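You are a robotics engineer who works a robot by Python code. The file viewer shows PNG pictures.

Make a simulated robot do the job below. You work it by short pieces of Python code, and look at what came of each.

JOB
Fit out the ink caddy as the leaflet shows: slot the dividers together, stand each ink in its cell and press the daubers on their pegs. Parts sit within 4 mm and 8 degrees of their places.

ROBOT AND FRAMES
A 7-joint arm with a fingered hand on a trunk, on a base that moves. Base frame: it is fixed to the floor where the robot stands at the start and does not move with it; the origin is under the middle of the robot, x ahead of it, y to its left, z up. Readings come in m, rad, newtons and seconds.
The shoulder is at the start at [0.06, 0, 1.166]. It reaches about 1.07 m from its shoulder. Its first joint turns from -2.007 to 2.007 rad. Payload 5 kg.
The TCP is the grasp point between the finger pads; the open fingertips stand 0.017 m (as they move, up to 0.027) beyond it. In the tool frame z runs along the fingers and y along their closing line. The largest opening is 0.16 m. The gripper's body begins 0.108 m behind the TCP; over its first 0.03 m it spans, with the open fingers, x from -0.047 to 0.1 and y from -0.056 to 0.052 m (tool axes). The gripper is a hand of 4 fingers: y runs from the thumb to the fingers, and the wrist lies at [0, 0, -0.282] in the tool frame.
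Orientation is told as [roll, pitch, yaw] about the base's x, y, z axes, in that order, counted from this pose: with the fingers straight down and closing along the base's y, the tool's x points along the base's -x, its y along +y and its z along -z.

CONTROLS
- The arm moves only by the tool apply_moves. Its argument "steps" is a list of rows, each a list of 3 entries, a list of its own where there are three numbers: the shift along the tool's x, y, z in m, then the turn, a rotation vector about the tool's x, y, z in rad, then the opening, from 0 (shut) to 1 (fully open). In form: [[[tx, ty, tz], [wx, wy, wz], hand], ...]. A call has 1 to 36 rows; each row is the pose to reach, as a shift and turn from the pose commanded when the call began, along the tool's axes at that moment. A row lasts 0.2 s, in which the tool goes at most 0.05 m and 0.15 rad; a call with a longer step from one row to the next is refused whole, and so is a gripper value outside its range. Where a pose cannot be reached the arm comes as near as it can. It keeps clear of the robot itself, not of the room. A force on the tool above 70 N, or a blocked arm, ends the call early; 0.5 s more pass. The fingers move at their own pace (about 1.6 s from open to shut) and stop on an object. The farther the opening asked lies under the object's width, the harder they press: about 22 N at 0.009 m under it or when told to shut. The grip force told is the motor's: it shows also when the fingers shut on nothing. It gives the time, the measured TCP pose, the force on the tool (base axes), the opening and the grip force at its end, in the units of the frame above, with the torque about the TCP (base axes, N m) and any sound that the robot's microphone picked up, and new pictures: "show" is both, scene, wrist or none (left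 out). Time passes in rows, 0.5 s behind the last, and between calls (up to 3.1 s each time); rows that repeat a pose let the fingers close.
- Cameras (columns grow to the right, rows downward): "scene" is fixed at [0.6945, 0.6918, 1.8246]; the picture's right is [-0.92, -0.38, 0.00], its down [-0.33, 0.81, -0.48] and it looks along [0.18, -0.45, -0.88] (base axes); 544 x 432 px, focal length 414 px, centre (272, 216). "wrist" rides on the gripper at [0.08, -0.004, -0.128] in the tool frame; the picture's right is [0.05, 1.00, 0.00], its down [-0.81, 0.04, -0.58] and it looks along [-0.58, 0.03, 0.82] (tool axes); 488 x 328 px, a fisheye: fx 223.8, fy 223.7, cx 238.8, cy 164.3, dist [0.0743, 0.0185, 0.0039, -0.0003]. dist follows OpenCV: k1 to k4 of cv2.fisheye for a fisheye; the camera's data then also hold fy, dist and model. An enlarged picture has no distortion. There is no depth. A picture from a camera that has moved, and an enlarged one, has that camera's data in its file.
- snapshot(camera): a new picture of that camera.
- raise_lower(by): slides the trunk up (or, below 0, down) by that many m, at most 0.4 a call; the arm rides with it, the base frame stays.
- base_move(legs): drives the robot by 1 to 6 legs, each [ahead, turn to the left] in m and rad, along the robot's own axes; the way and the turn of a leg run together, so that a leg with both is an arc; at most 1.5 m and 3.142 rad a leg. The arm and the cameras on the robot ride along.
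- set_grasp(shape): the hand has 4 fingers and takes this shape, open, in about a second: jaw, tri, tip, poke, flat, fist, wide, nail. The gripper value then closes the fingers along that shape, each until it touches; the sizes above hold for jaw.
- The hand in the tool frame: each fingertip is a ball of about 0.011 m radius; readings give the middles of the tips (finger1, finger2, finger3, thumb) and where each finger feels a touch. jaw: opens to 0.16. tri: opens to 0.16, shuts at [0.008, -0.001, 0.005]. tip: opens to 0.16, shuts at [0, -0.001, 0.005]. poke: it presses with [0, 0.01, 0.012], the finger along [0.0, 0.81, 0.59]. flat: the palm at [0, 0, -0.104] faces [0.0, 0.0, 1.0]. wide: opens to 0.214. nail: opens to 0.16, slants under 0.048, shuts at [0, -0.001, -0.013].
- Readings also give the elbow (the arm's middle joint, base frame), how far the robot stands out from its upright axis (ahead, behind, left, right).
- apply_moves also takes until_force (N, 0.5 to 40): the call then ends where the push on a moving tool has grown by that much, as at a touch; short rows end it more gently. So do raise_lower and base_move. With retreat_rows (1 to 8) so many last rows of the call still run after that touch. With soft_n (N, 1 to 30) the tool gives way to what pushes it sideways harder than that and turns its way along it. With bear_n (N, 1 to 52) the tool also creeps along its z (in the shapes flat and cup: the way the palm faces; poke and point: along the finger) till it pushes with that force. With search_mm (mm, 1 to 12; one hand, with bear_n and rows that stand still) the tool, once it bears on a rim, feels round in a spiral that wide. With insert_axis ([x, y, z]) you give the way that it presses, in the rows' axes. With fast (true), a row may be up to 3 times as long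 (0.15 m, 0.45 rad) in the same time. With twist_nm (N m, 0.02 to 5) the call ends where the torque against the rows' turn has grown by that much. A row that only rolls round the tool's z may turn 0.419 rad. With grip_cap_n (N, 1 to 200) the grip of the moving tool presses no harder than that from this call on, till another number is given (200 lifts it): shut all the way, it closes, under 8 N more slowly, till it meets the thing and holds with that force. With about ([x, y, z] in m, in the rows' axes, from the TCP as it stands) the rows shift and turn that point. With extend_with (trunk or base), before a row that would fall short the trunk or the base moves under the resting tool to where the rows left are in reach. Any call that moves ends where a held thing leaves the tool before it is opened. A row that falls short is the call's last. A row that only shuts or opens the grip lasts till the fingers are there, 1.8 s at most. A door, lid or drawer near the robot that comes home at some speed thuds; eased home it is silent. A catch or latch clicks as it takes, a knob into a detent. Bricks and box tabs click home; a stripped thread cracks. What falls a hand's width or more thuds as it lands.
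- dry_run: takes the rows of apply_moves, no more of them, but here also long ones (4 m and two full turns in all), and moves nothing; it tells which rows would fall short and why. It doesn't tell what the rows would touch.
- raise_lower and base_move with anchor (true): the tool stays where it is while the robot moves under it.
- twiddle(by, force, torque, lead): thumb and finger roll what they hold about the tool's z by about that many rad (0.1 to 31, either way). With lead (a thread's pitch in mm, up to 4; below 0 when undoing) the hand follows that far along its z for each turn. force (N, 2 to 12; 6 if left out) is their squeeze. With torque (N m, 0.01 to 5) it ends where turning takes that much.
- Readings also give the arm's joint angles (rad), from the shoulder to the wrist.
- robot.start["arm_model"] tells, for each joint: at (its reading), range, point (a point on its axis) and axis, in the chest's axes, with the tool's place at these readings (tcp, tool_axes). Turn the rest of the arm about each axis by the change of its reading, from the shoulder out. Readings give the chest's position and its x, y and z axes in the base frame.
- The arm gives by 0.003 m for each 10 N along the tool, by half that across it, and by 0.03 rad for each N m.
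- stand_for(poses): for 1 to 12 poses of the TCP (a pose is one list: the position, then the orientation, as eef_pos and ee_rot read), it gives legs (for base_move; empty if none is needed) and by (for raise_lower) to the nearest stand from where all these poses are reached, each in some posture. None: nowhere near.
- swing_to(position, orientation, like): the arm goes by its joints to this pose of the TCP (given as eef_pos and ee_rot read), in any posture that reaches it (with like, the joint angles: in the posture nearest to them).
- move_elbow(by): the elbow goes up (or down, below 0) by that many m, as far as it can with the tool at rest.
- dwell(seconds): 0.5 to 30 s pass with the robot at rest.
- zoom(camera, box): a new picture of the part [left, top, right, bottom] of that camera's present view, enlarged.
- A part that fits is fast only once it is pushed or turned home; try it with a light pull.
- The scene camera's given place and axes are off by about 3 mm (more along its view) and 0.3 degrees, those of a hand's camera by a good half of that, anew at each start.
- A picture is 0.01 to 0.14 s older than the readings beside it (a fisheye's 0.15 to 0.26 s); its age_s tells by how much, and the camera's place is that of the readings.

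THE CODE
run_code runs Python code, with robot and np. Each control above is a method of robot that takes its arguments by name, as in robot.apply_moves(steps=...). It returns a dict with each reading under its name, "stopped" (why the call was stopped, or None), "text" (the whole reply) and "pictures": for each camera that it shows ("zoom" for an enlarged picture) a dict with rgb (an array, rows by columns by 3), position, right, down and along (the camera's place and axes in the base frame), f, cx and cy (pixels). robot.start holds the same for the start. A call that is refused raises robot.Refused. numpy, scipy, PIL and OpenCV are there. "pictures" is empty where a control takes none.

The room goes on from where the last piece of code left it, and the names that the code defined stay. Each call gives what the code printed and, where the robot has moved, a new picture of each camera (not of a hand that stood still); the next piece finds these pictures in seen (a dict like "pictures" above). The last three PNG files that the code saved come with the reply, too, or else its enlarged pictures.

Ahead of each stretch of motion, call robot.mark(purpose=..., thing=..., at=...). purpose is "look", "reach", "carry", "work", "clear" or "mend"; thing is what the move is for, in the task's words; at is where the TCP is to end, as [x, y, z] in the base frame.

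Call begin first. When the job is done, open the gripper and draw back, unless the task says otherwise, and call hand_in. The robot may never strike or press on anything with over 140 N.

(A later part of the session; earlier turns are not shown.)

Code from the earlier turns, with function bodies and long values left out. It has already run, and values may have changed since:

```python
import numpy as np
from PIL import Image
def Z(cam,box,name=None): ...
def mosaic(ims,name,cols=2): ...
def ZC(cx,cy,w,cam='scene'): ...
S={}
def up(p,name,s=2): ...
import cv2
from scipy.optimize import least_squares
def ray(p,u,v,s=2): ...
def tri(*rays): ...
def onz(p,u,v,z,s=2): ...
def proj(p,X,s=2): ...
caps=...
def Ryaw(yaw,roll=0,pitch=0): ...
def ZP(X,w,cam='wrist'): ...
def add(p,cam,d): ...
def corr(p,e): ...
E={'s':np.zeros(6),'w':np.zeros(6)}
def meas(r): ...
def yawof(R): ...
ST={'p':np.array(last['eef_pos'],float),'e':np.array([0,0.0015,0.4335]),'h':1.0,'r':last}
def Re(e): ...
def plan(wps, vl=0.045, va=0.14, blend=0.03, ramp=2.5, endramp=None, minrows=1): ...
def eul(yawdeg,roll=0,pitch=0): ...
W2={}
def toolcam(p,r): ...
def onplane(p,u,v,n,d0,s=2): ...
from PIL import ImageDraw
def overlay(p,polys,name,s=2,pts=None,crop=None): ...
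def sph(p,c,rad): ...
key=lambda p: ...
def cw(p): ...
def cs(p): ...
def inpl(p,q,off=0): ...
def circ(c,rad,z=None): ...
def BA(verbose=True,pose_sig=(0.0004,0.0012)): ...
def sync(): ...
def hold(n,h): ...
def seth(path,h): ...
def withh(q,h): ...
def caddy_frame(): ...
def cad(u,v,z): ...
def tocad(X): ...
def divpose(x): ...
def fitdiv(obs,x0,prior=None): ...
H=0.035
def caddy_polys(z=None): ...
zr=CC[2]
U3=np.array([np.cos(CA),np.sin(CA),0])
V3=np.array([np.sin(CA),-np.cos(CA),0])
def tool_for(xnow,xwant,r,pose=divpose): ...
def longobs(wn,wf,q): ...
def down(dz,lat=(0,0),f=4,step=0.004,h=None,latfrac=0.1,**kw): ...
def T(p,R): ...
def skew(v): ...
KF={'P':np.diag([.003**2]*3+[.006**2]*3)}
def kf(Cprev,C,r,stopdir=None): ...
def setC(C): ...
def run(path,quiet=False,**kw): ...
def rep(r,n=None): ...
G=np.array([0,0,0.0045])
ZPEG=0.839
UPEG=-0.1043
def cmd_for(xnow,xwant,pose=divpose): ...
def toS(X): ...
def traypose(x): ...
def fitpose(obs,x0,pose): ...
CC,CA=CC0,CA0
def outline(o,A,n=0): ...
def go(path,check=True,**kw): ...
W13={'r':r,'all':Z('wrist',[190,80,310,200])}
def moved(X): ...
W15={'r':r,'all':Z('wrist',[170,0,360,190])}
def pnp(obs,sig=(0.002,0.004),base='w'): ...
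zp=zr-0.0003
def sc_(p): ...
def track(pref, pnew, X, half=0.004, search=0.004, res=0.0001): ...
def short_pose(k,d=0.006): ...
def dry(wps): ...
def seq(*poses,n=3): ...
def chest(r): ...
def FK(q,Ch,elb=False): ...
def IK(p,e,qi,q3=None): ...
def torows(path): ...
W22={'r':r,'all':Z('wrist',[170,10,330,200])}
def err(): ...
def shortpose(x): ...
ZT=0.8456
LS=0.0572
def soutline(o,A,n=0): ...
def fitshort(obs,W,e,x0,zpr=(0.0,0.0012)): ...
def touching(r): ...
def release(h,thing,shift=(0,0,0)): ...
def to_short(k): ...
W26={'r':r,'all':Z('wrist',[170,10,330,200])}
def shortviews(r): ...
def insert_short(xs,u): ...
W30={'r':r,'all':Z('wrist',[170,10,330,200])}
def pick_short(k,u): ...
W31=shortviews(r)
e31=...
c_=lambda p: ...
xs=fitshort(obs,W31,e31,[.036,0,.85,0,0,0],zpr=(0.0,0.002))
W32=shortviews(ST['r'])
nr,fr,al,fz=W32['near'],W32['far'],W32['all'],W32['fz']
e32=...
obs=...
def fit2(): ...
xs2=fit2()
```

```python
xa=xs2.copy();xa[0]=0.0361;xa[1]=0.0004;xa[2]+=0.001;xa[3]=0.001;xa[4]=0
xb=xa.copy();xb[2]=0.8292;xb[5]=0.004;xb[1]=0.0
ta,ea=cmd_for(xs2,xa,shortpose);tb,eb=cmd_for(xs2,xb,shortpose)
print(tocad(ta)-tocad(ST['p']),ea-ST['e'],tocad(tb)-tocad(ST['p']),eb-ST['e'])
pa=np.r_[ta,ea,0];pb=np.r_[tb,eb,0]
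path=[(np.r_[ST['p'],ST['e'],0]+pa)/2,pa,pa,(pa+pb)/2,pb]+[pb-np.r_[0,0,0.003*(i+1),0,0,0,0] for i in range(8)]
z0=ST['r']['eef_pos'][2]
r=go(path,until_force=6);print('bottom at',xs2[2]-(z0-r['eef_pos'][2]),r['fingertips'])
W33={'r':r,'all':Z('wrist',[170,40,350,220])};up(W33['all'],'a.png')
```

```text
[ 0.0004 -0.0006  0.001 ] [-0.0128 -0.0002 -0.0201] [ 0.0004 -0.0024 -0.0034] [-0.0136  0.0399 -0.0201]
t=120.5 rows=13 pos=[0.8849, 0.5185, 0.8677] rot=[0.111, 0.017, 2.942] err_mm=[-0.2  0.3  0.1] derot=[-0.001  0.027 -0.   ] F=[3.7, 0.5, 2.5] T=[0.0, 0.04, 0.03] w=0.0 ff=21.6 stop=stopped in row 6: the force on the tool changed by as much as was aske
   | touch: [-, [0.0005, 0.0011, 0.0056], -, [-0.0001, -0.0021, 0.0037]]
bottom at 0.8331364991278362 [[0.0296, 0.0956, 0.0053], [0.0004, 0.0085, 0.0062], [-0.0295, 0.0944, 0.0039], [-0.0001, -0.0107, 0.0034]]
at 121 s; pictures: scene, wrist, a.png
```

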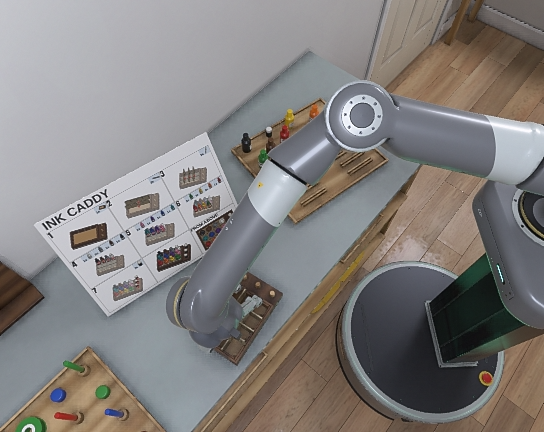

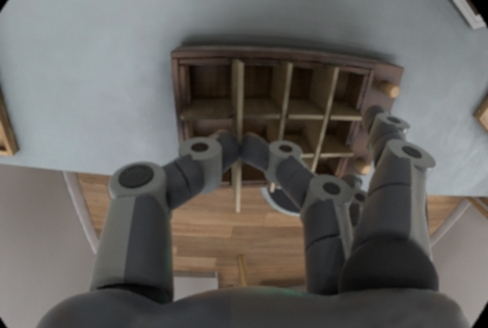

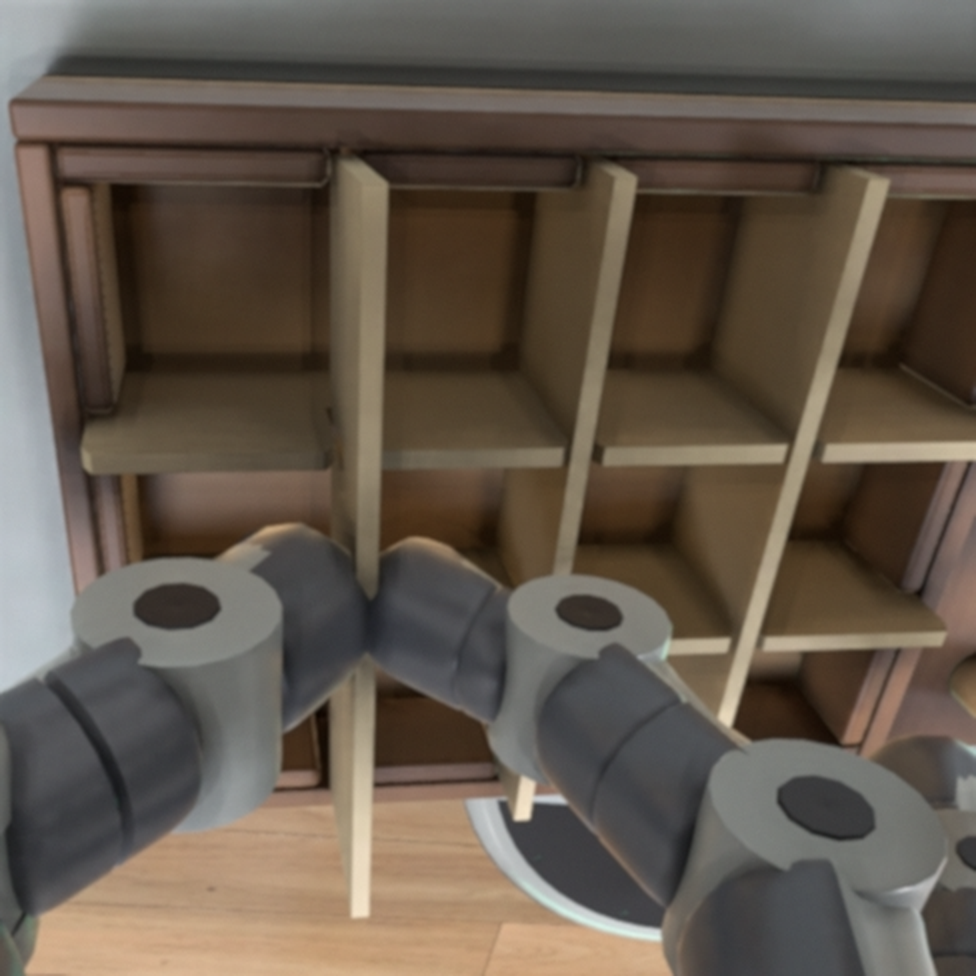

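```python
sync();KF['P']=np.diag([.0012**2]*3+[.004**2]*3)
robot.mark(purpose='mend',thing='short divider',at=(ST['p']+[0,0,0.006]).tolist())
path=plan([(ST['p']+[0,0,0.006]+0.0006*V3,ST['e'],0)],vl=0.003,ramp=1)
r=go(path+[path[-1]]);print(r['fingertips'])
W34=shortviews(r)
```

```text
t=121.4 rows=4 pos=[0.8831, 0.5188, 0.8714] rot=[0.112, 0.028, 2.943] err_mm=[-2.4  0.4 -2.3] derot=[0.001 0.011 0.001] F=[0.8, 0.1, 0.0] T=[-0.03, -0.05, -0.03] w=0.0 ff=22.0 stop=
   | touch: [-, [0.0001, 0.0022, 0.0047], -, [0.0002, -0.0012, 0.0043]]
[[0.0296, 0.0956, 0.0053], [0.0004, 0.0085, 0.0062], [-0.0295, 0.0944, 0.0039], [-0.0001, -0.0107, 0.0034]]
at 121 s; pictures: scene, wrist, a.png, b.png, c.png
```

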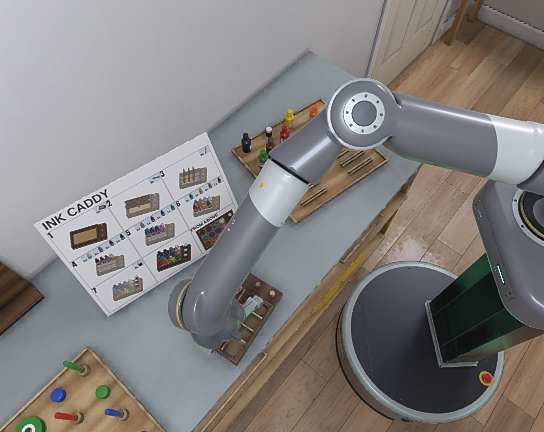

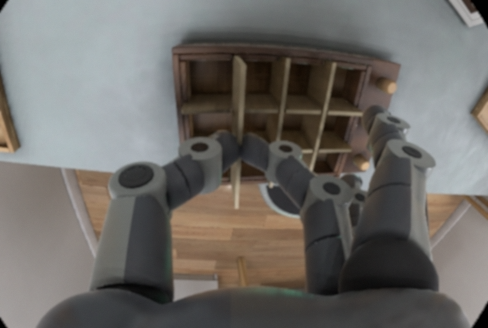

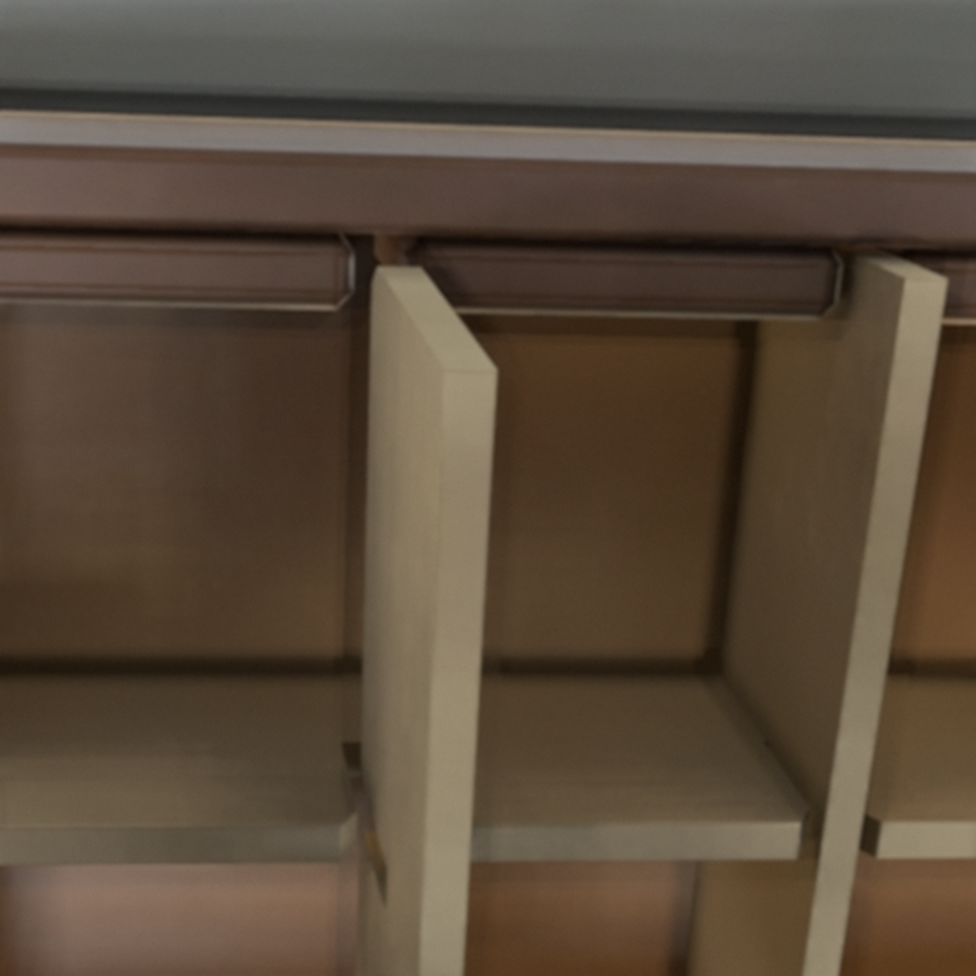

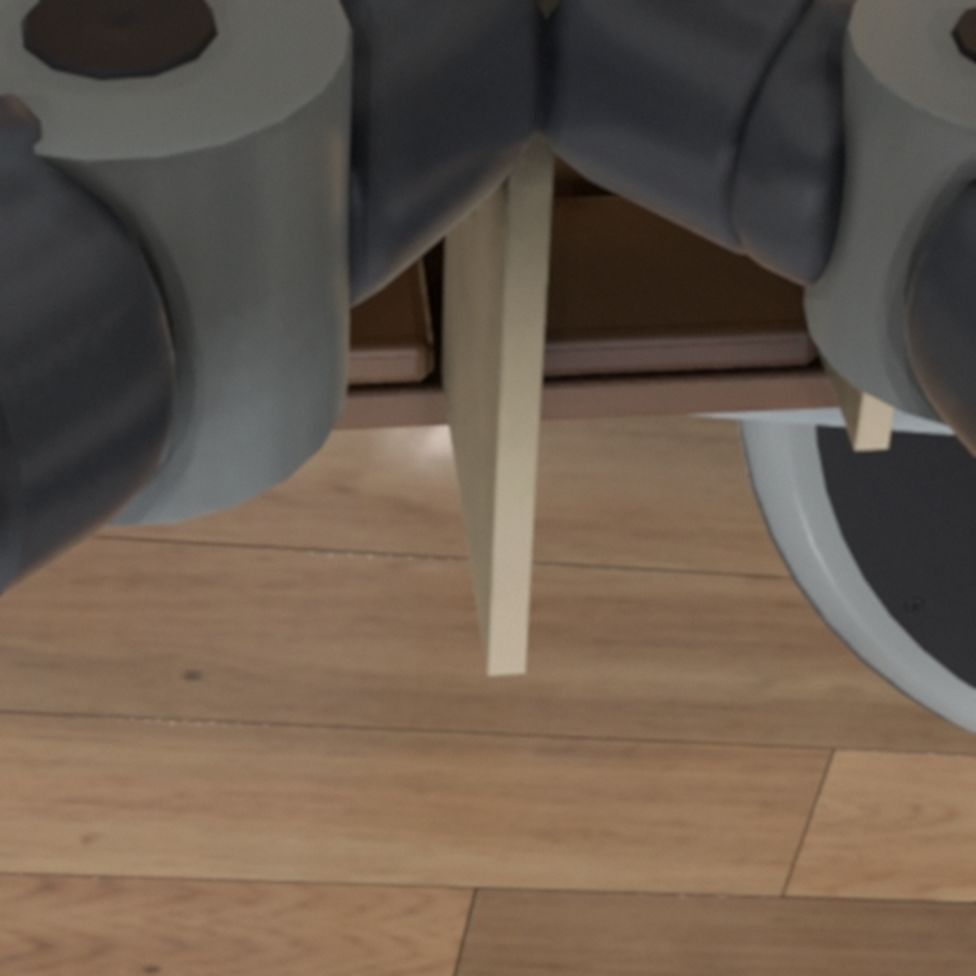

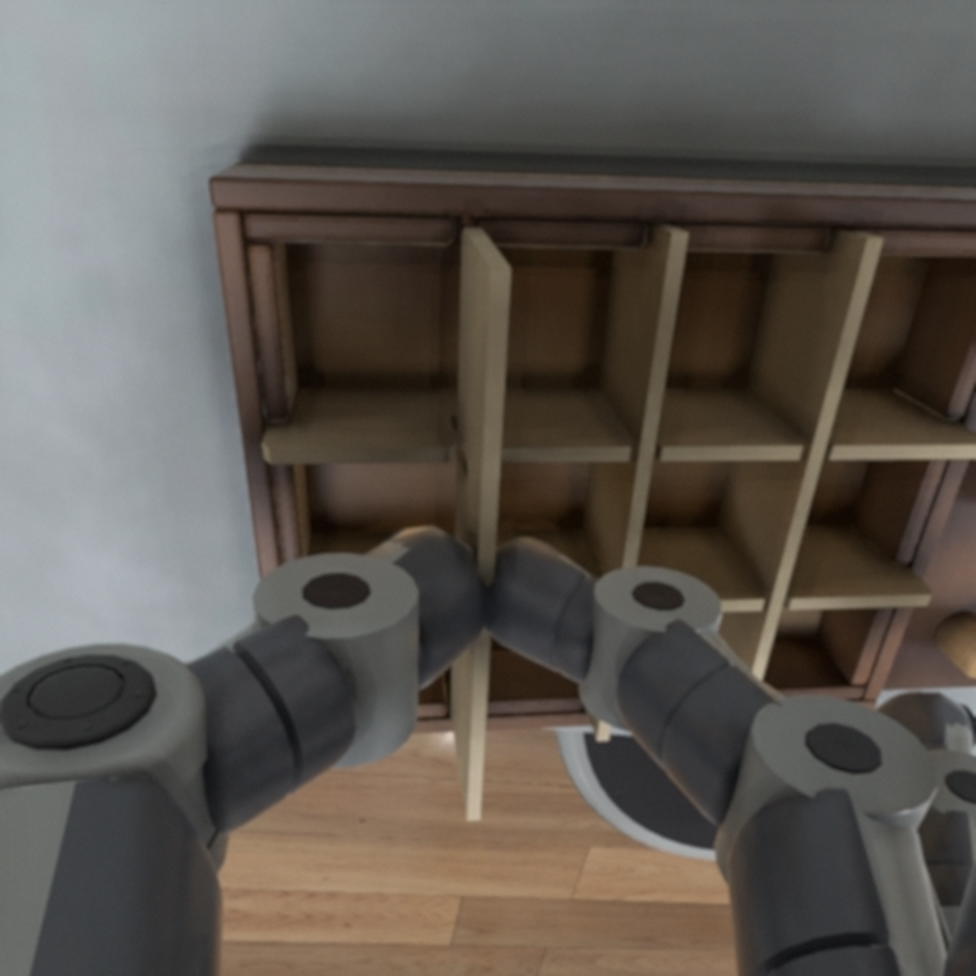

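```python
nr,fr,al=W34['near'],W34['far'],W34['all']
e34=pnp([(nr,(.0381,.0548,zp),(353,272),3),(nr,(.0021,.0548,zp),(843,283),3),(nr,(.055,.0575,zr,0),(150,230),3),(nr,(.015,.0575,zr,0),(700,245),3),(fr,(.0381,-.0548,zp),(433,360),3),(fr,(.0021,-.0548,zp),(817,343),4),(fr,(.025,-.0575,zr,0),(640,373),3),(fr,(.025,-.0623,zr,0),(640,415),3),(fr,(0,-.057,ZT),(872,450),4),(al,(.0806,.0623,zr),(209,179),2),(al,(-.036,.0572,ZT),(873,238),3)])
c_=lambda p:corr(p,e34)
print('long',tocad(onz(c_(nr),338,845,ZT)),tocad(onz(c_(nr),800,841,ZT)),tocad(onz(c_(al),760,606,ZT)),tocad(onz(c_(al),790,604,ZT)))
obs=[(nr,(LS,-.0015,H),(444,372),3),(nr,(LS,.0015,H),(497,372),3),(nr,(LS,-.0015,.004),(377,266),3),(nr,(LS,.0015,.004),(421,268),3),(fr,(-LS,-.0015,H),(487,675),3),(fr,(-LS,.0015,H),(526,673),3),(nr,(.0162,-.0015,.0175),(386,901),6)]
xs=fitshort(obs,W34,e34,[.036,0,.84,0,0,0],zpr=(0.0,0.002))
o,A=shortpose(xs);overlay(c_(fr),[soutline(o,A,-.0015)]+caddy_polys(zr),'a.png')
```

```text
pnp [-0.8  0.9  2.  -0.7  0.9 -2.8] res [ 0.2  1.2 -0.8  1.4  0.5  0.7  0.  -0.5  1.2 -0.1 -0.7 -0.2 -0.  -1.2 -0.5 -1.   0.4 -0.6]
long [0.0397 0.017  0.8456] [0.0032 0.0171 0.8456] [-0.0325 -0.0194  0.8456] [-0.0397 -0.019   0.8456]
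fit [ 0.0359 -0.0004  0.8365  0.0005  0.0276 -0.0461] res [ 0.  -0.4 -0.  -0.2  0.1  0.3  0.1 -0.1  0.3 -0.1 -0.3 -0.4 -0.3  2.3 -0.5] top in hand [ 0.0016  0.0006 -0.0011] tcp [ 0.0355 -0.0035  0.8702] 
ends [array([0.036 , 0.0568, 0.8391]), array([ 0.0359, -0.0575,  0.8338])]
at 121 s; pictures: a.png
```

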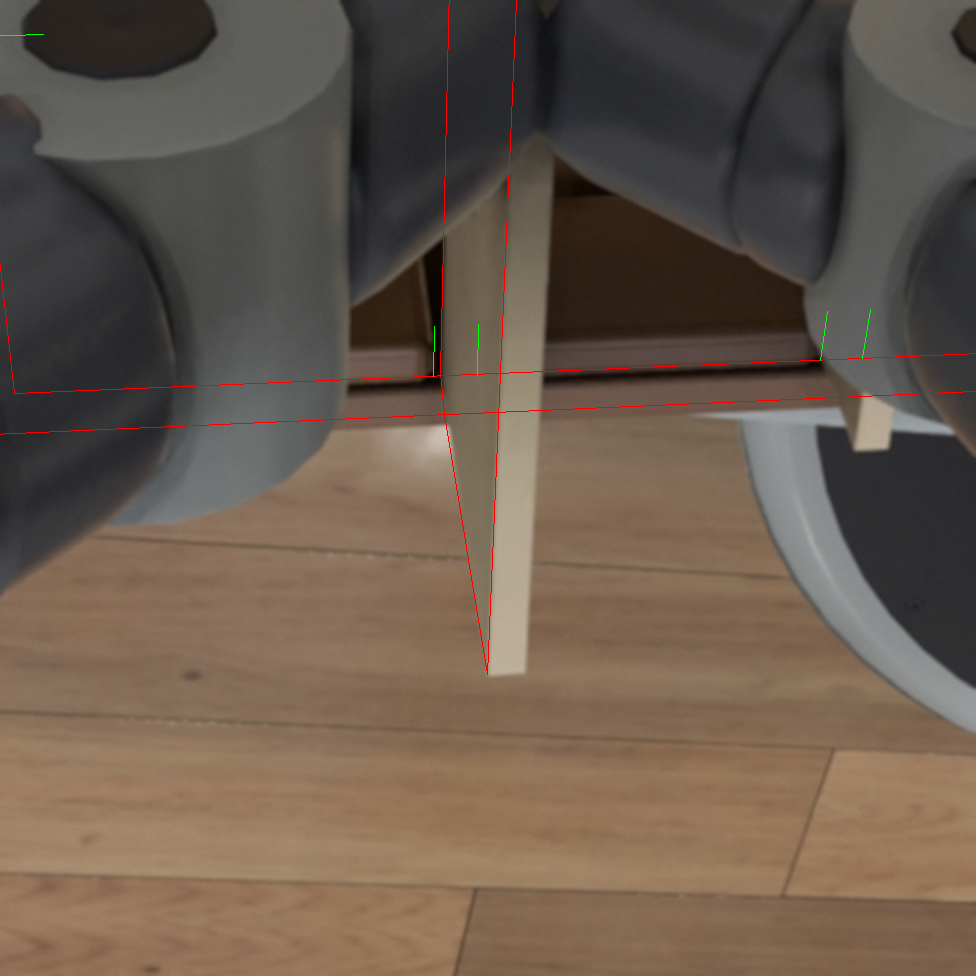

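```python
sts=[(.036,-.0002,.8348,0,.022,-.040),(.036,0,.833,0,.014,-.028),(.036,0,.831,0,.007,-.016),(.036,0,.8285,0,0,-.006)]+[(.036,0,.826-.003*i,0,0,0) for i in range(7)]
path=[np.r_[(*cmd_for(xs,np.array(s),shortpose),0)] for s in sts]
robot.mark(purpose='carry',thing='short divider',at=path[-1][:3].tolist())
z0=ST['r']['eef_pos'][2]
r=go(path,until_force=6);print('bottom at',xs[2]-(z0-r['eef_pos'][2]),r['fingertips'])
W35={'r':r,'all':Z('wrist',[170,40,350,220])};up(W35['all'],'a.png')
```

```text
t=124.4 rows=11 pos=[0.8848, 0.5195, 0.8468] rot=[0.143, -0.016, 2.943] err_mm=[-1.3  0.2  0. ] derot=[0.003 0.008 0.002] F=[-1.2, 0.8, 2.0] T=[0.01, -0.04, 0.03] w=0.0 ff=22.2 stop=stopped in row 11: the force on the tool changed by as much as was ask
   | touch: [-, [0.0003, 0.0016, 0.0048], -, [-0.0001, -0.0028, 0.004]]
bottom at 0.8118701377350939 [[0.0296, 0.0956, 0.0053], [0.0004, 0.0085, 0.0062], [-0.0295, 0.0944, 0.0039], [-0.0001, -0.0107, 0.0034]]
at 124 s; pictures: scene, wrist, a.png
```

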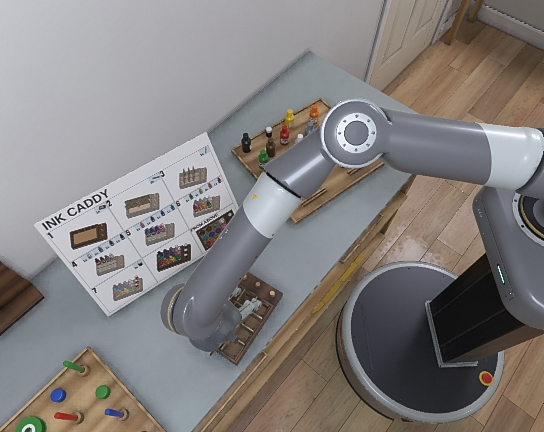

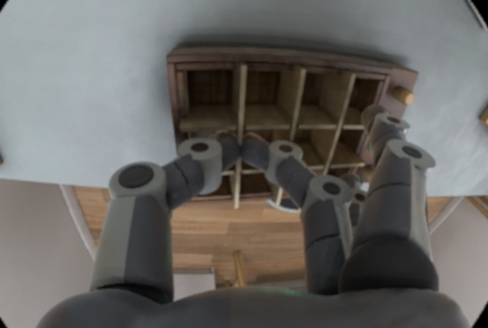

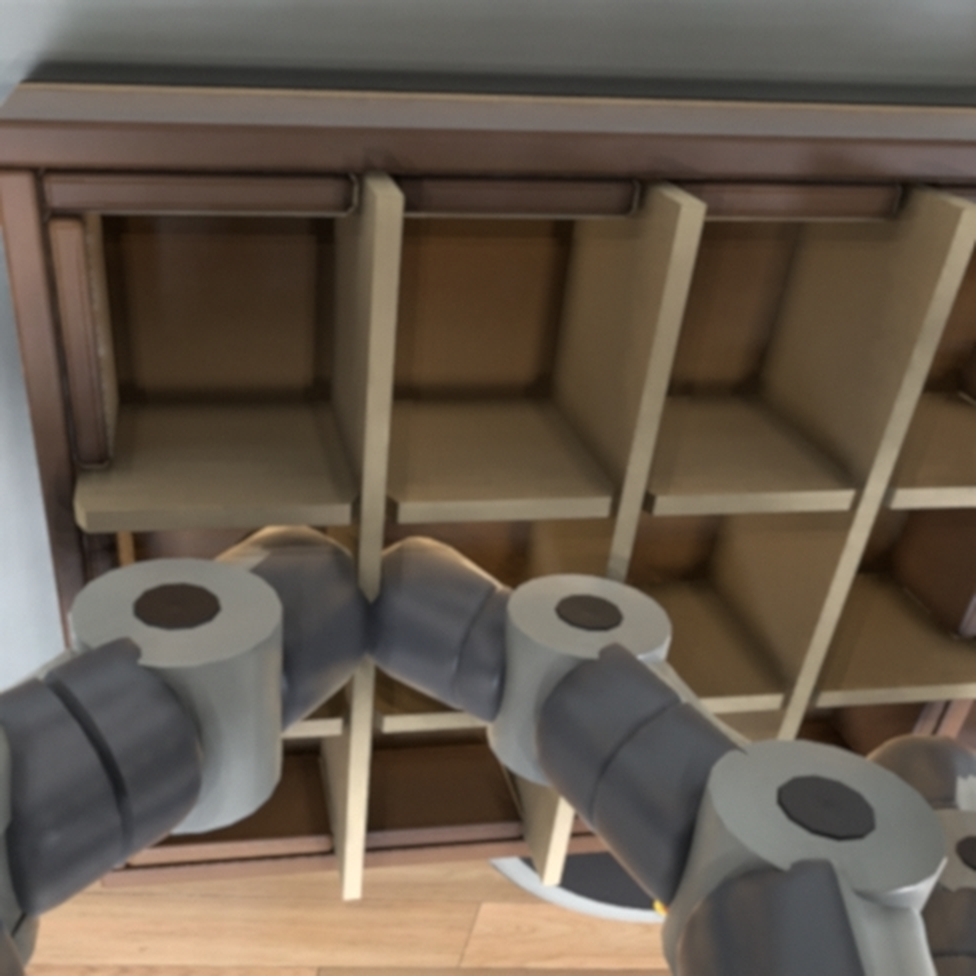

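```python
p=cw(W35['all'])
print([tocad(onplane(p,*q,V3,V3@CC-0.057)) for q in[(351,899),(551,885)]])
mosaic([W22['b1']['rgb'],W22['b2']['rgb'],W22['b3']['rgb'],W26['b1']['rgb']],'a.png')
up(W26['b2'],'b.png');up(W30['b2'],'c.png')
```

```text
[array([ 0.0361, -0.057 ,  0.8453]), array([-0.0005, -0.057 ,  0.8457])]
at 124 s; pictures: a.png, b.png, c.png
```

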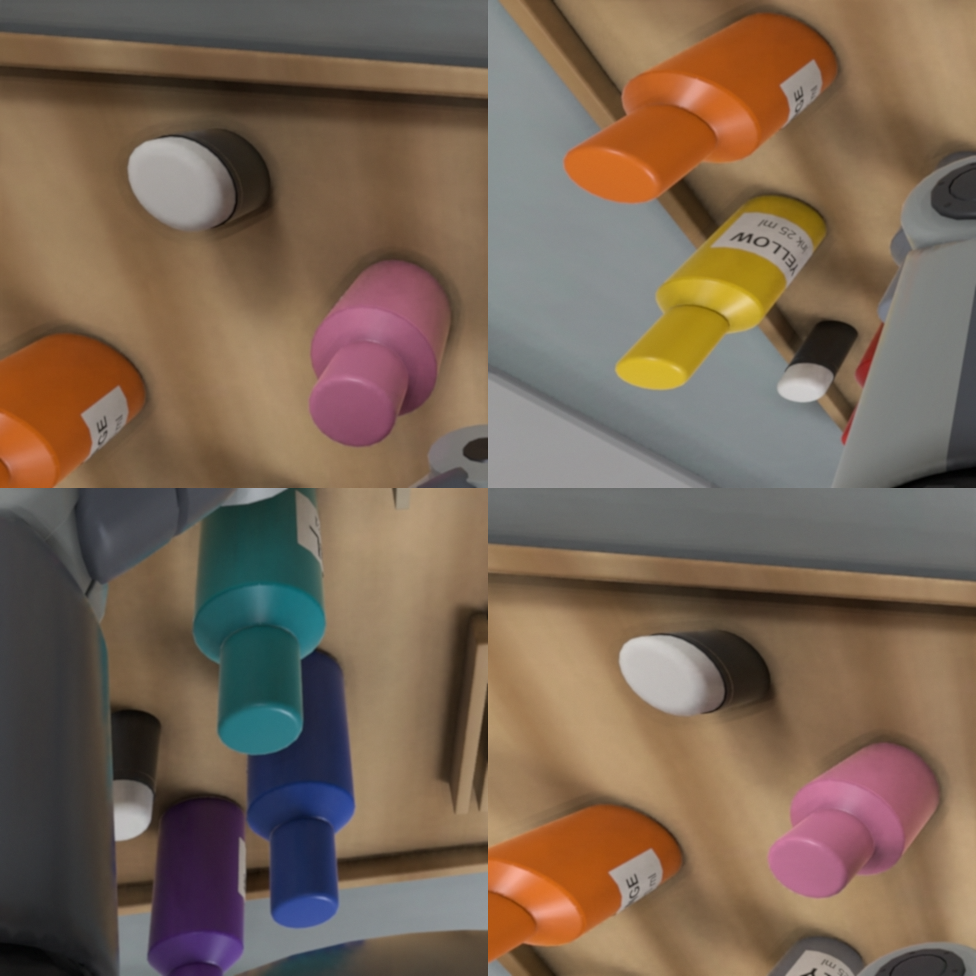

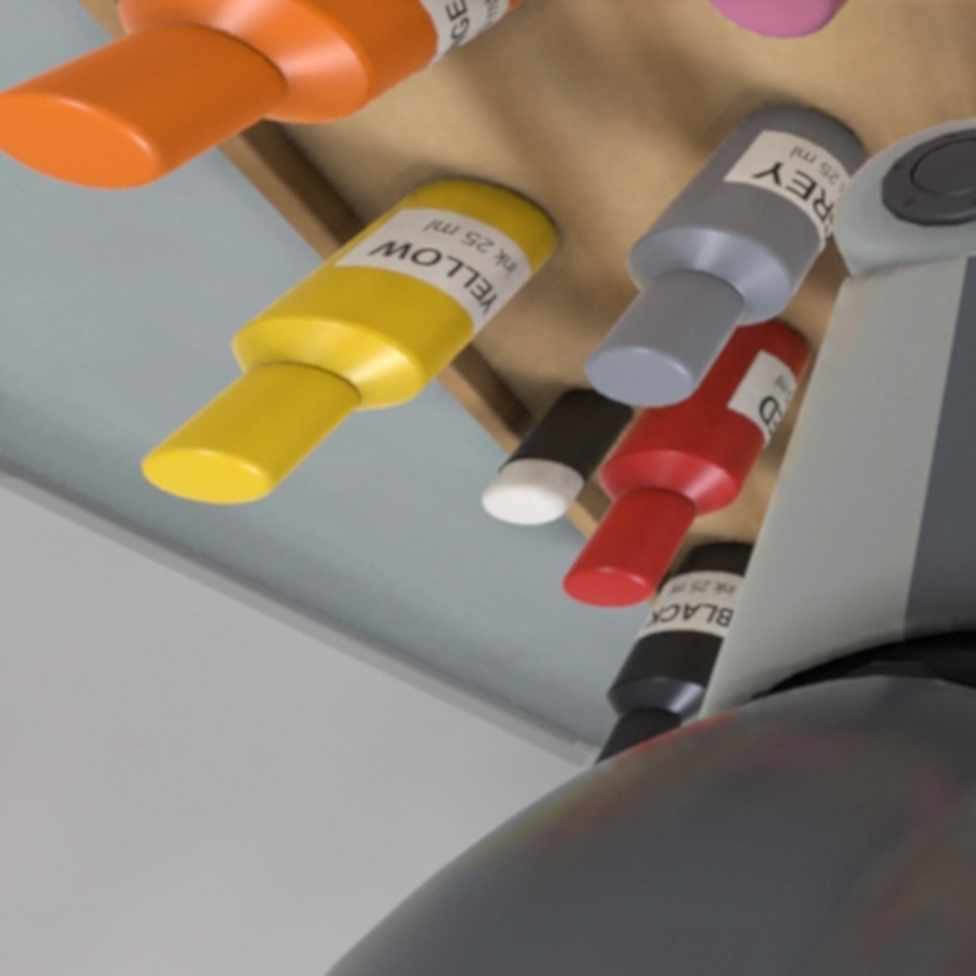

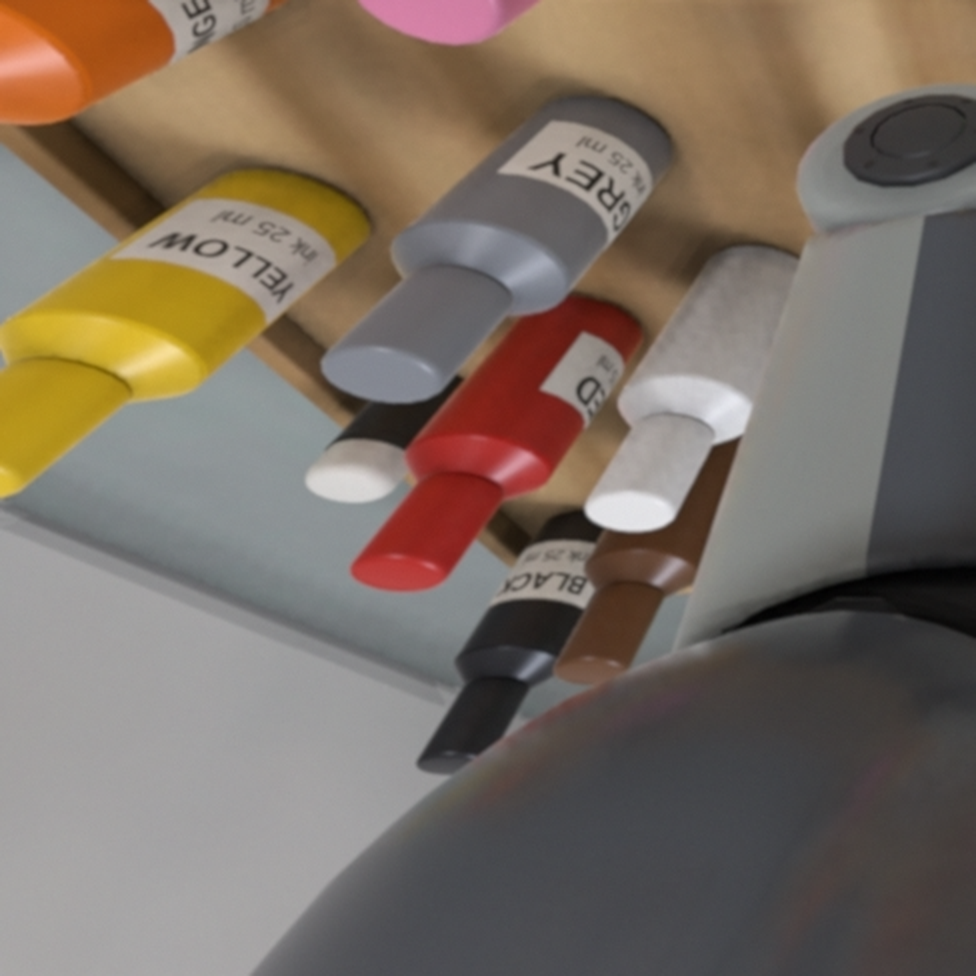

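```python
add(W22['b1'],'w',{'pink':(702,820)});add(W22['b2'],'w',{'orange':(248,348),'yellow':(324,746)});add(W22['b3'],'w',{'teal':(518,480),'blue':(608,846)})
add(W26['b1'],'w',{'pink':(636,760)});add(W26['b2'],'w',{'yellow':(207,477),'grey':(641,377),'red':(607,587)});add(W30['b2'],'w',{'grey':(383,374),'red':(398,573),'white':(630,511),'brown':(590,670)})
Ew_old,Es_old=E['w'].copy(),E['s'].copy()
P=BA(pose_sig=(0.001,0.002));print('dEw',E['w']-Ew_old)
P['d1']=onz(cs(S['tray']),731,163,P['d2'][2])
for k in list(caps)+['d1','d2','d3']: print(k,P[k])
ORDER=[('white',-.054,.036),('grey',-.018,.036),('brown',.018,.036),('black',.054,.036),('pink',-.054,0),('purple',-.018,0),('blue',.018,0),('teal',.054,0),('green',-.054,-.036),('yellow',-.018,-.036),('orange',.018,-.036),('red',.054,-.036)]
def handpts(w,outer=True):
    out=[]
    def cap_(a,b,ra,rb):
        for s in np.linspace(0,1,7): out.append(np.r_[np.array(a)*(1-s)+np.array(b)*s,ra*(1-s)+rb*s])
    yf=w+.0105;yt=-(w+.0128)
    cap_((0,yf+.001,.006),(0,yf+.019,-.015),.0115,.0128);cap_((0,yf+.019,-.015),(0,yf+.028,-.052),.013,.014)
    cap_((0,yt-.001,.004),(0,yt-.011,-.018),.0135,.015);cap_((0,yt-.011,-.018),(0,yt-.031,-.052),.015,.017)
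    if outer:
        for x in(.03,-.03): cap_((x,.095,.005),(x,.125,-.015),.0115,.0115);cap_((x,.095,.005),(x,.088,-.025),.0115,.012)
    return np.array(out)
def clear_(tcp,e,w,bots,outer=True):
    hp=handpts(w,outer);X=tcp+hp[:,:3]@Re(e).T;m=9
    for b in bots:
        rho=np.hypot(*(X[:,:2]-b[:2]).T)
        for rad,top in((.008,b[2]),(.014,b[2]-.023)):
            d=np.hypot(np.maximum(rho-rad,0),np.maximum(X[:,2]-top,0))-hp[:,3];m=min(m,d.min())
    return m
RB=0.07;DG=0.007
left=[o[0] for o in ORDER];PY={}
for name,u,v in ORDER:
    left.remove(name);ys=np.arange(-350,-130,10)
    cl=[clear_(P[name]-[0,0,DG]-Re(eul(y,RB))@G,eul(y,RB),.013,[P[k] for k in left]) for y in ys]
    print(name,' '.join(f'{y}:{min(c,.099)*1e3:.0f}' for y,c in zip(ys,cl)))
```

```text
Es [-0.002   0.0032  0.0002  0.0019  0.0024 -0.0005] 
Ew [-0.0001 -0.0003 -0.001  -0.0024 -0.0012 -0.002 ] sd [0.0003 0.0003 0.0008 0.0014 0.0014 0.0016]
views [[ 0.0002 -0.0003 -0.0003  0.0006  0.      0.0007]
 [ 0.0015 -0.0054 -0.0046  0.0007 -0.0017 -0.0004]
 [ 0.0004 -0.0006  0.0004 -0.0017 -0.0019  0.0007]
 [-0.0007  0.0007 -0.0004 -0.0012  0.0007 -0.0046]
 [ 0.0003 -0.0009 -0.0003  0.0012  0.0002  0.0005]
 [ 0.0013  0.0008 -0.0002 -0.0007  0.0005  0.0003]
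 [-0.     -0.0002  0.0004  0.0012  0.0002  0.0009]
 [ 0.0003  0.0004  0.0009  0.0002  0.0015 -0.0005]
 [-0.0001 -0.0004 -0.0007 -0.0005 -0.0004  0.    ]]
rms px 0.8818263436314804 [('c_nl', 's', [-1.3, -3.8])]
dEw [-0.0002  0.      0.0005  0.0001  0.0011  0.0008]
pink [ 0.8257 -0.1703  0.8748]
orange [ 0.9173 -0.1991  0.8749]
yellow [ 0.983  -0.1517  0.8749]
grey [ 0.9069 -0.1277  0.875 ]
red [ 0.9729 -0.0863  0.8749]
white [ 0.9195 -0.0721  0.8749]
teal [ 0.8569 -0.0639  0.8749]
blue [0.8892 0.0048 0.875 ]
purple [0.9552 0.0494 0.875 ]
green [0.998  0.0217 0.8749]
brown [ 0.9945 -0.0272  0.8748]
black [ 1.069  -0.0151  0.8749]
d1 [ 0.8409 -0.2197  0.837 ]
d2 [ 1.0266 -0.0926  0.837 ]
d3 [ 0.9417 -0.006   0.8371]
white -350:-1 -340:11 -330:2 -320:-3 -310:4 -300:2 -290:-0 -280:-0 -270:2 -260:6 -250:12 -240:6 -230:11 -220:11 -210:6 -200:1 -190:3 -180:5 -170:-0 -160:-12 -150:-4 -140:8
grey -350:4 -340:-2 -330:4 -320:11 -310:0 -300:-1 -290:9 -280:14 -270:-1 -260:-12 -250:-1 -240:7 -230:-8 -220:-8 -210:6 -200:11 -190:7 -180:10 -170:15 -160:8 -150:7 -140:10
brown -350:-6 -340:2 -330:8 -320:-4 -310:-6 -300:-9 -290:6 -280:-0 -270:-9 -260:1 -250:16 -240:10 -230:13 -220:8 -210:2 -200:-3 -190:-5 -180:-6 -170:-3 -160:1 -150:7 -140:12
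black -350:36 -340:22 -330:10 -320:1 -310:1 -300:10 -290:5 -280:-1 -270:4 -260:5 -250:-4 -240:4 -230:8 -220:-4 -210:1 -200:17 -190:27 -180:42 -170:42 -160:37 -150:30 -140:25
pink -350:0 -340:17 -330:34 -320:44 -310:38 -300:34 -290:32 -280:33 -270:36 -260:41 -250:47 -240:54 -230:57 -220:51 -210:47 -200:44 -190:45 -180:47 -170:52 -160:38 -150:22 -140:6
purple -350:15 -340:10 -330:4 -320:-0 -310:-3 -300:-4 -290:-2 -280:2 -270:7 -260:2 -250:0 -240:9 -230:7 -220:-0 -210:3 -200:14 -190:7 -180:10 -170:17 -160:7 -150:7 -140:2
blue -350:29 -340:35 -330:39 -320:44 -310:48 -300:53 -290:53 -280:48 -270:45 -260:39 -250:26 -240:14 -230:5 -220:4 -210:10 -200:10 -190:3 -180:6 -170:15 -160:2 -150:-1 -140:11
teal -350:77 -340:75 -330:74 -320:67 -310:60 -300:55 -290:51 -280:50 -270:51 -260:56 -250:61 -240:68 -230:76 -220:81 -210:68 -200:52 -190:36 -180:20 -170:13 -160:20 -150:18 -140:14
green -350:51 -340:57 -330:64 -320:71 -310:75 -300:80 -290:85 -280:88 -270:82 -260:66 -250:50 -240:35 -230:18 -220:1 -210:-9 -200:0 -190:7 -180:-8 -170:-5 -160:11 -150:28 -140:44
yellow -350:10 -340:12 -330:13 -320:17 -310:26 -300:32 -290:36 -280:27 -270:13 -260:2 -250:-1 -240:6 -230:8 -220:-1 -210:1 -200:11 -190:13 -180:10 -170:9 -160:10 -150:13 -140:18
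orange -350:25 -340:41 -330:57 -320:73 -310:90 -300:99 -290:99 -280:94 -270:90 -260:85 -250:77 -240:70 -230:63 -220:59 -210:56 -200:56 -190:60 -180:65 -170:71 -160:79 -150:86 -140:91
red -350:99 -340:99 -330:99 -320:99 -310:99 -300:99 -290:99 -280:99 -270:99 -260:99 -250:99 -240:99 -230:99 -220:99 -210:99 -200:99 -190:99 -180:99 -170:99 -160:99 -150:99 -140:99
at 124 s; pictures: none, as the robot has not moved
```

```python
from scipy import ndimage as ndi
from scipy.optimize import minimize
PICKYAW=dict(white=-225,grey=-282,brown=-248,black=-190,pink=-280,purple=-200,blue=-280,teal=-280,green=-275,yellow=-290,orange=-285,red=-270)
HB=0.068
def occluded(C,X,sph_):
    if len(sph_)==0: return np.zeros(len(X),bool)
    d=X-C;L=np.linalg.norm(d,axis=1);d=d/L[:,None];v=sph_[:,:3]-C;t=d@v.T
    d2=(v**2).sum(1)[None]-t**2
    return ((d2<sph_[:,3][None]**2)&(t<L[:,None]-0.002)&(t>0)).any(1)
def handsph(r):
    t,R=meas(r);f=np.array(r['fingertips']);out=[]
    def cap_(a,b,ra,rb):
        for s in np.linspace(0,1,8): out.append(np.r_[t+R@(np.array(a)*(1-s)+np.array(b)*s),ra*(1-s)+rb*s])
    yf,yt=f[1,1],f[3,1]
    cap_(f[1],(0,yf+.018,-.015),.011,.015);cap_((0,yf+.018,-.015),(0,yf+.030,-.052),.015,.018);cap_((0,yf+.030,-.052),(0,.04,-.11),.018,.018)
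    cap_(f[3],(0,yt-.010,-.018),.0135,.017);cap_((0,yt-.010,-.018),(0,yt-.032,-.052),.017,.022);cap_((0,yt-.032,-.052),(0,-.04,-.11),.022,.022)
    for i in(0,2): cap_(f[i],(f[i,0],.04,-.11),.014,.02)
    return np.array(out)
def botsph(top,ax=(0,0,-1)):
    return np.array([np.r_[top+np.array(ax)*s,.009 if s<.024 else .015] for s in np.arange(.003,.064,.005)])
def cylcontours(top,ax,C,prof):
    # returns points, tangents
    a=np.array(ax,float);a/=np.linalg.norm(a);c=C-top;c=c-(c@a)*a;rho=np.linalg.norm(c);e1=c/rho;e2=np.cross(a,e1);X=[];Tn=[]
    for kind,r_,s0,s1,n in prof:
        ph=np.arccos(min(1,r_/rho))
        if kind=='side':
            for sg in(1,-1):
                for s in np.linspace(s0,s1,n): X.append(top+a*s+r_*(np.cos(ph)*e1+sg*np.sin(ph)*e2));Tn.append(a)
        else:
            ang=np.linspace(-ph,ph,n) if kind=='front' else np.linspace(ph,2*np.pi-ph,n)
            for p_ in ang: X.append(top+a*s0+r_*(np.cos(p_)*e1+np.sin(p_)*e2));Tn.append(-np.sin(p_)*e1+np.cos(p_)*e2)
    return np.array(X),np.array(Tn)
BPROF=[('side',.014,.027,HB-.003,14),('front',.014,HB-.001,0,22),('front',.014,.025,0,14),('back',.008,.0007,0,18),('front',.008,.0007,0,10),('side',.008,.002,.016,6),('front',.008,.019,0,8)]
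def gradims(p,sig):
    lab=cv2.cvtColor(p['rgb'],cv2.COLOR_RGB2LAB).astype(np.float32)
    return [(ndi.gaussian_filter(lab[...,c],sig,order=(0,1)),ndi.gaussian_filter(lab[...,c],sig,order=(1,0))) for c in range(3)]
def edgescore(p,g,X,Tn):
    uv=proj(p,X,1)-.5;t=proj(p,X+Tn*1e-4,1)-.5-uv;t/=np.linalg.norm(t,axis=1)[:,None];co=[uv[:,1],uv[:,0]];s=0
    for gx,gy in g: s=s+(ndi.map_coordinates(gx,co,order=1)*t[:,1]-ndi.map_coordinates(gy,co,order=1)*t[:,0])**2
    return s**.25
def fitcyl(p,r,top0,ax0,free,sig,prof=None,extra=()):
    # x: shift of top (3, base axes) and shift of the lower end relative to it (2)
    prof=prof or BPROF;C=p['position'];sp=np.vstack([handsph(r)]+list(extra));L=max(q[3] if q[0]=='side' else q[2] for q in prof)
    def mk(x): return top0+x[:3],(np.array(ax0)*L+np.r_[x[3:5],0])/np.linalg.norm(np.array(ax0)*L+np.r_[x[3:5],0])
    x=np.zeros(5);free=np.array(free);sig=np.array(sig)
    for blur,steps in((3.0,None),(1.2,None)):
        g=gradims(p,blur);vis=~occluded(C,cylcontours(*mk(x),C,prof)[0],sp)
        def f(y):
            z=x.copy();z[free]=y*1e-3;X,Tn=cylcontours(*mk(z),C,prof)
            return -edgescore(p,g,X[vis],Tn[vis]).mean()*(blur**.5)+0.02*((z[free]/sig[free])**2).sum()
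        st=[x[free]*1e3]
        if blur>2:
            for j in([0,1],[3,4]):
                if j[0] in free:
                    cand=[]
                    for a in np.arange(-4,4.1,1.):
                        for b in np.arange(-4,4.1,1.):
                            z=x.copy();z[j]+=np.array([a,b])*1e-3;cand.append((f(z[free]*1e3),z))
                    cand.sort(key=lambda c:c[0]);st+=[c[1][free]*1e3 for c in cand[:2]]
        best=min((minimize(f,s,method='Nelder-Mead',options=dict(initial_simplex=np.vstack([s,s+np.eye(len(s))*.7]),xatol=.05,fatol=1e-3)) for s in st),key=lambda m:m.fun)
        x[free]=best.x*1e-3
    top,ax=mk(x);X,_=cylcontours(top,ax,C,prof)
    return top,ax,-best.fun,X[~occluded(C,X,sp)]
def gridsamples():
    X=[];N=[]
    for v in(.018,-.018):
        for u in np.arange(-.072,.0721,.002):
            if min(abs(u-k) for k in(-.036,0,.036))>.005: X.append(cad(u,v,ZT));N.append(V3)
    for u in(-.036,0,.036):
        for v in np.arange(-.056,.0561,.002):
            if abs(abs(v)-.018)>.004: X.append(cad(u,v,ZT));N.append(U3)
    return np.array(X),np.array(N)
GX,GN=gridsamples()
def fitgrid(p,r,extra=()):
    # shift of the caddy as seen (u,v,z)
    sp=np.vstack([handsph(r)]+list(extra));uv=proj(p,GX,1);vis=~occluded(p['position'],GX,sp)&(uv>10).all(1)&(uv<p['rgb'].shape[0]-10).all(1)
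    X,N=GX[vis],GN[vis];g=np.log(ndi.gaussian_filter(cv2.cvtColor(p['rgb'],cv2.COLOR_RGB2GRAY).astype(np.float32),0.8)+10)
    def I(Y): uv=proj(p,Y,1)-.5;return ndi.map_coordinates(g,[uv[:,1],uv[:,0]],order=1,mode='nearest')
    def f(y):
        Y=X+(y[0]*U3+y[1]*V3+[0,0,y[2]])*1e-3
        s=np.clip(I(Y+N*.001)-I(Y+N*.002),-.1,.3)+np.clip(I(Y-N*.001)-I(Y-N*.002),-.1,.3)
        return -s.mean()+0.002*(y[2]/2)**2
    cand=sorted(((f(np.array([a,b,0.])),a,b) for a in np.arange(-4,4.1,.5) for b in np.arange(-4,4.1,.5)))
    s=np.array([cand[0][1],cand[0][2],0.]);m=minimize(f,s,method='Nelder-Mead',options=dict(initial_simplex=np.vstack([s,s+np.eye(3)*.6]),xatol=.03,fatol=1e-4))
    d=m.x*1e-3;return d,-m.fun,X+d[0]*U3+d[1]*V3+[0,0,d[2]]
def dots(p,sets,name,s=2):
    im=Image.fromarray(p['rgb']);im=im.resize((im.width*s,im.height*s),Image.LANCZOS);d=ImageDraw.Draw(im)
    for X,col in sets:
        for a,b in proj(p,np.array(X),s)-.5: d.ellipse([a-1.2,b-1.2,a+1.2,b+1.2],fill=col)
    if name: im.save(name)
    return np.array(im)
def cw(p): return corr(p,E['w'])
import time;t0=time.time()
p=cw(W22['b1']);top,ax,sc,X=fitcyl(p,W22['r'],P['pink'],(0,0,-1),[0,1,2],[.003]*5);print(top-P['pink'],sc,time.time()-t0);i1=dots(p,[(X,(0,255,0))],None,1)
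p=cw(W35['all']);d,sc,X=fitgrid(p,W35['r']);print(d,sc);i2=dots(p,[(X,(255,0,0))],None,1)
p=cw(W31['all']);d,sc,X=fitgrid(p,W31['r']);print(d,sc)
mosaic([i1,i2],'a.png')
```

```text
[-0.0015 -0.0003  0.0045] 2.5373756532035476 1.2821686267852783
[-0.0001  0.0014  0.0008] 0.5154490671138692
[0.0014 0.0015 0.    ] 0.4404673474288614
at 124 s; pictures: a.png
```

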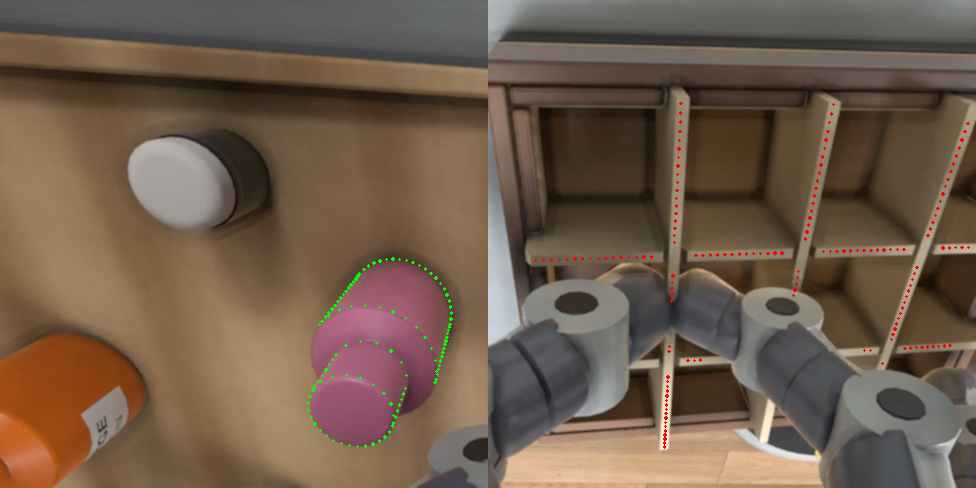

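```python
def mkprof(rc,rb,hc,hs,hb): return [('side',rb,hs+.002,hb-.003,14),('front',rb,hb-.001,0,22),('front',rb,hs,0,14),('back',rc,.0007,0,18),('front',rc,.0007,0,10),('side',rc,.002,.016,6),('front',rc,hc,0,8)]
items=[(W22['b1'],'pink'),(W26['b1'],'pink'),(W22['b2'],'orange'),(W22['b2'],'yellow'),(W2['bot'],'purple'),(W26['b2'],'yellow'),(W13['all'] if False else W15['all'],None)][:6]
cams=[(corr(p,E['w']+E['v'][key(p)]),k,gradims(p,1.2)) for p,k in items]
def f(y):
    prof=mkprof(*(y[:5]*1e-3));s=0
    for i,(p,k,g) in enumerate(cams):
        X,Tn=cylcontours(P[k]+np.r_[y[5+2*i:7+2*i]*1e-3,0],(0,0,-1),p['position'],prof);s+=edgescore(p,g,X,Tn).mean()
    return -s
m=minimize(f,np.r_[8.1,14.1,19,25,67.5,np.zeros(12)],method='Powell',bounds=[(7.6,8.6),(13.5,14.8),(17,21),(23,27),(65,71)]+[(-1,1)]*12);print(m.x,m.fun)
BD=m.x[:5]*1e-3;BPROF=mkprof(*BD);HB=BD[4]
p=cw(W22['b1']);top,ax,sc,X=fitcyl(p,W22['r'],P['pink'],(0,0,-1),[0,1,2],[.003]*5);print(top-P['pink'],sc)
```

```text
[ 8.4631 14.5851 20.014  25.2265 68.9146  0.4732  0.7071  0.3523  0.4682  1.      0.5635  1.      0.7629  0.0926 -0.4854  1.      0.1913] -17.818123118218992
[ 0.0009  0.0009 -0.0001] 2.719268672523679
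at 124 s; pictures: none, as the robot has not moved
```

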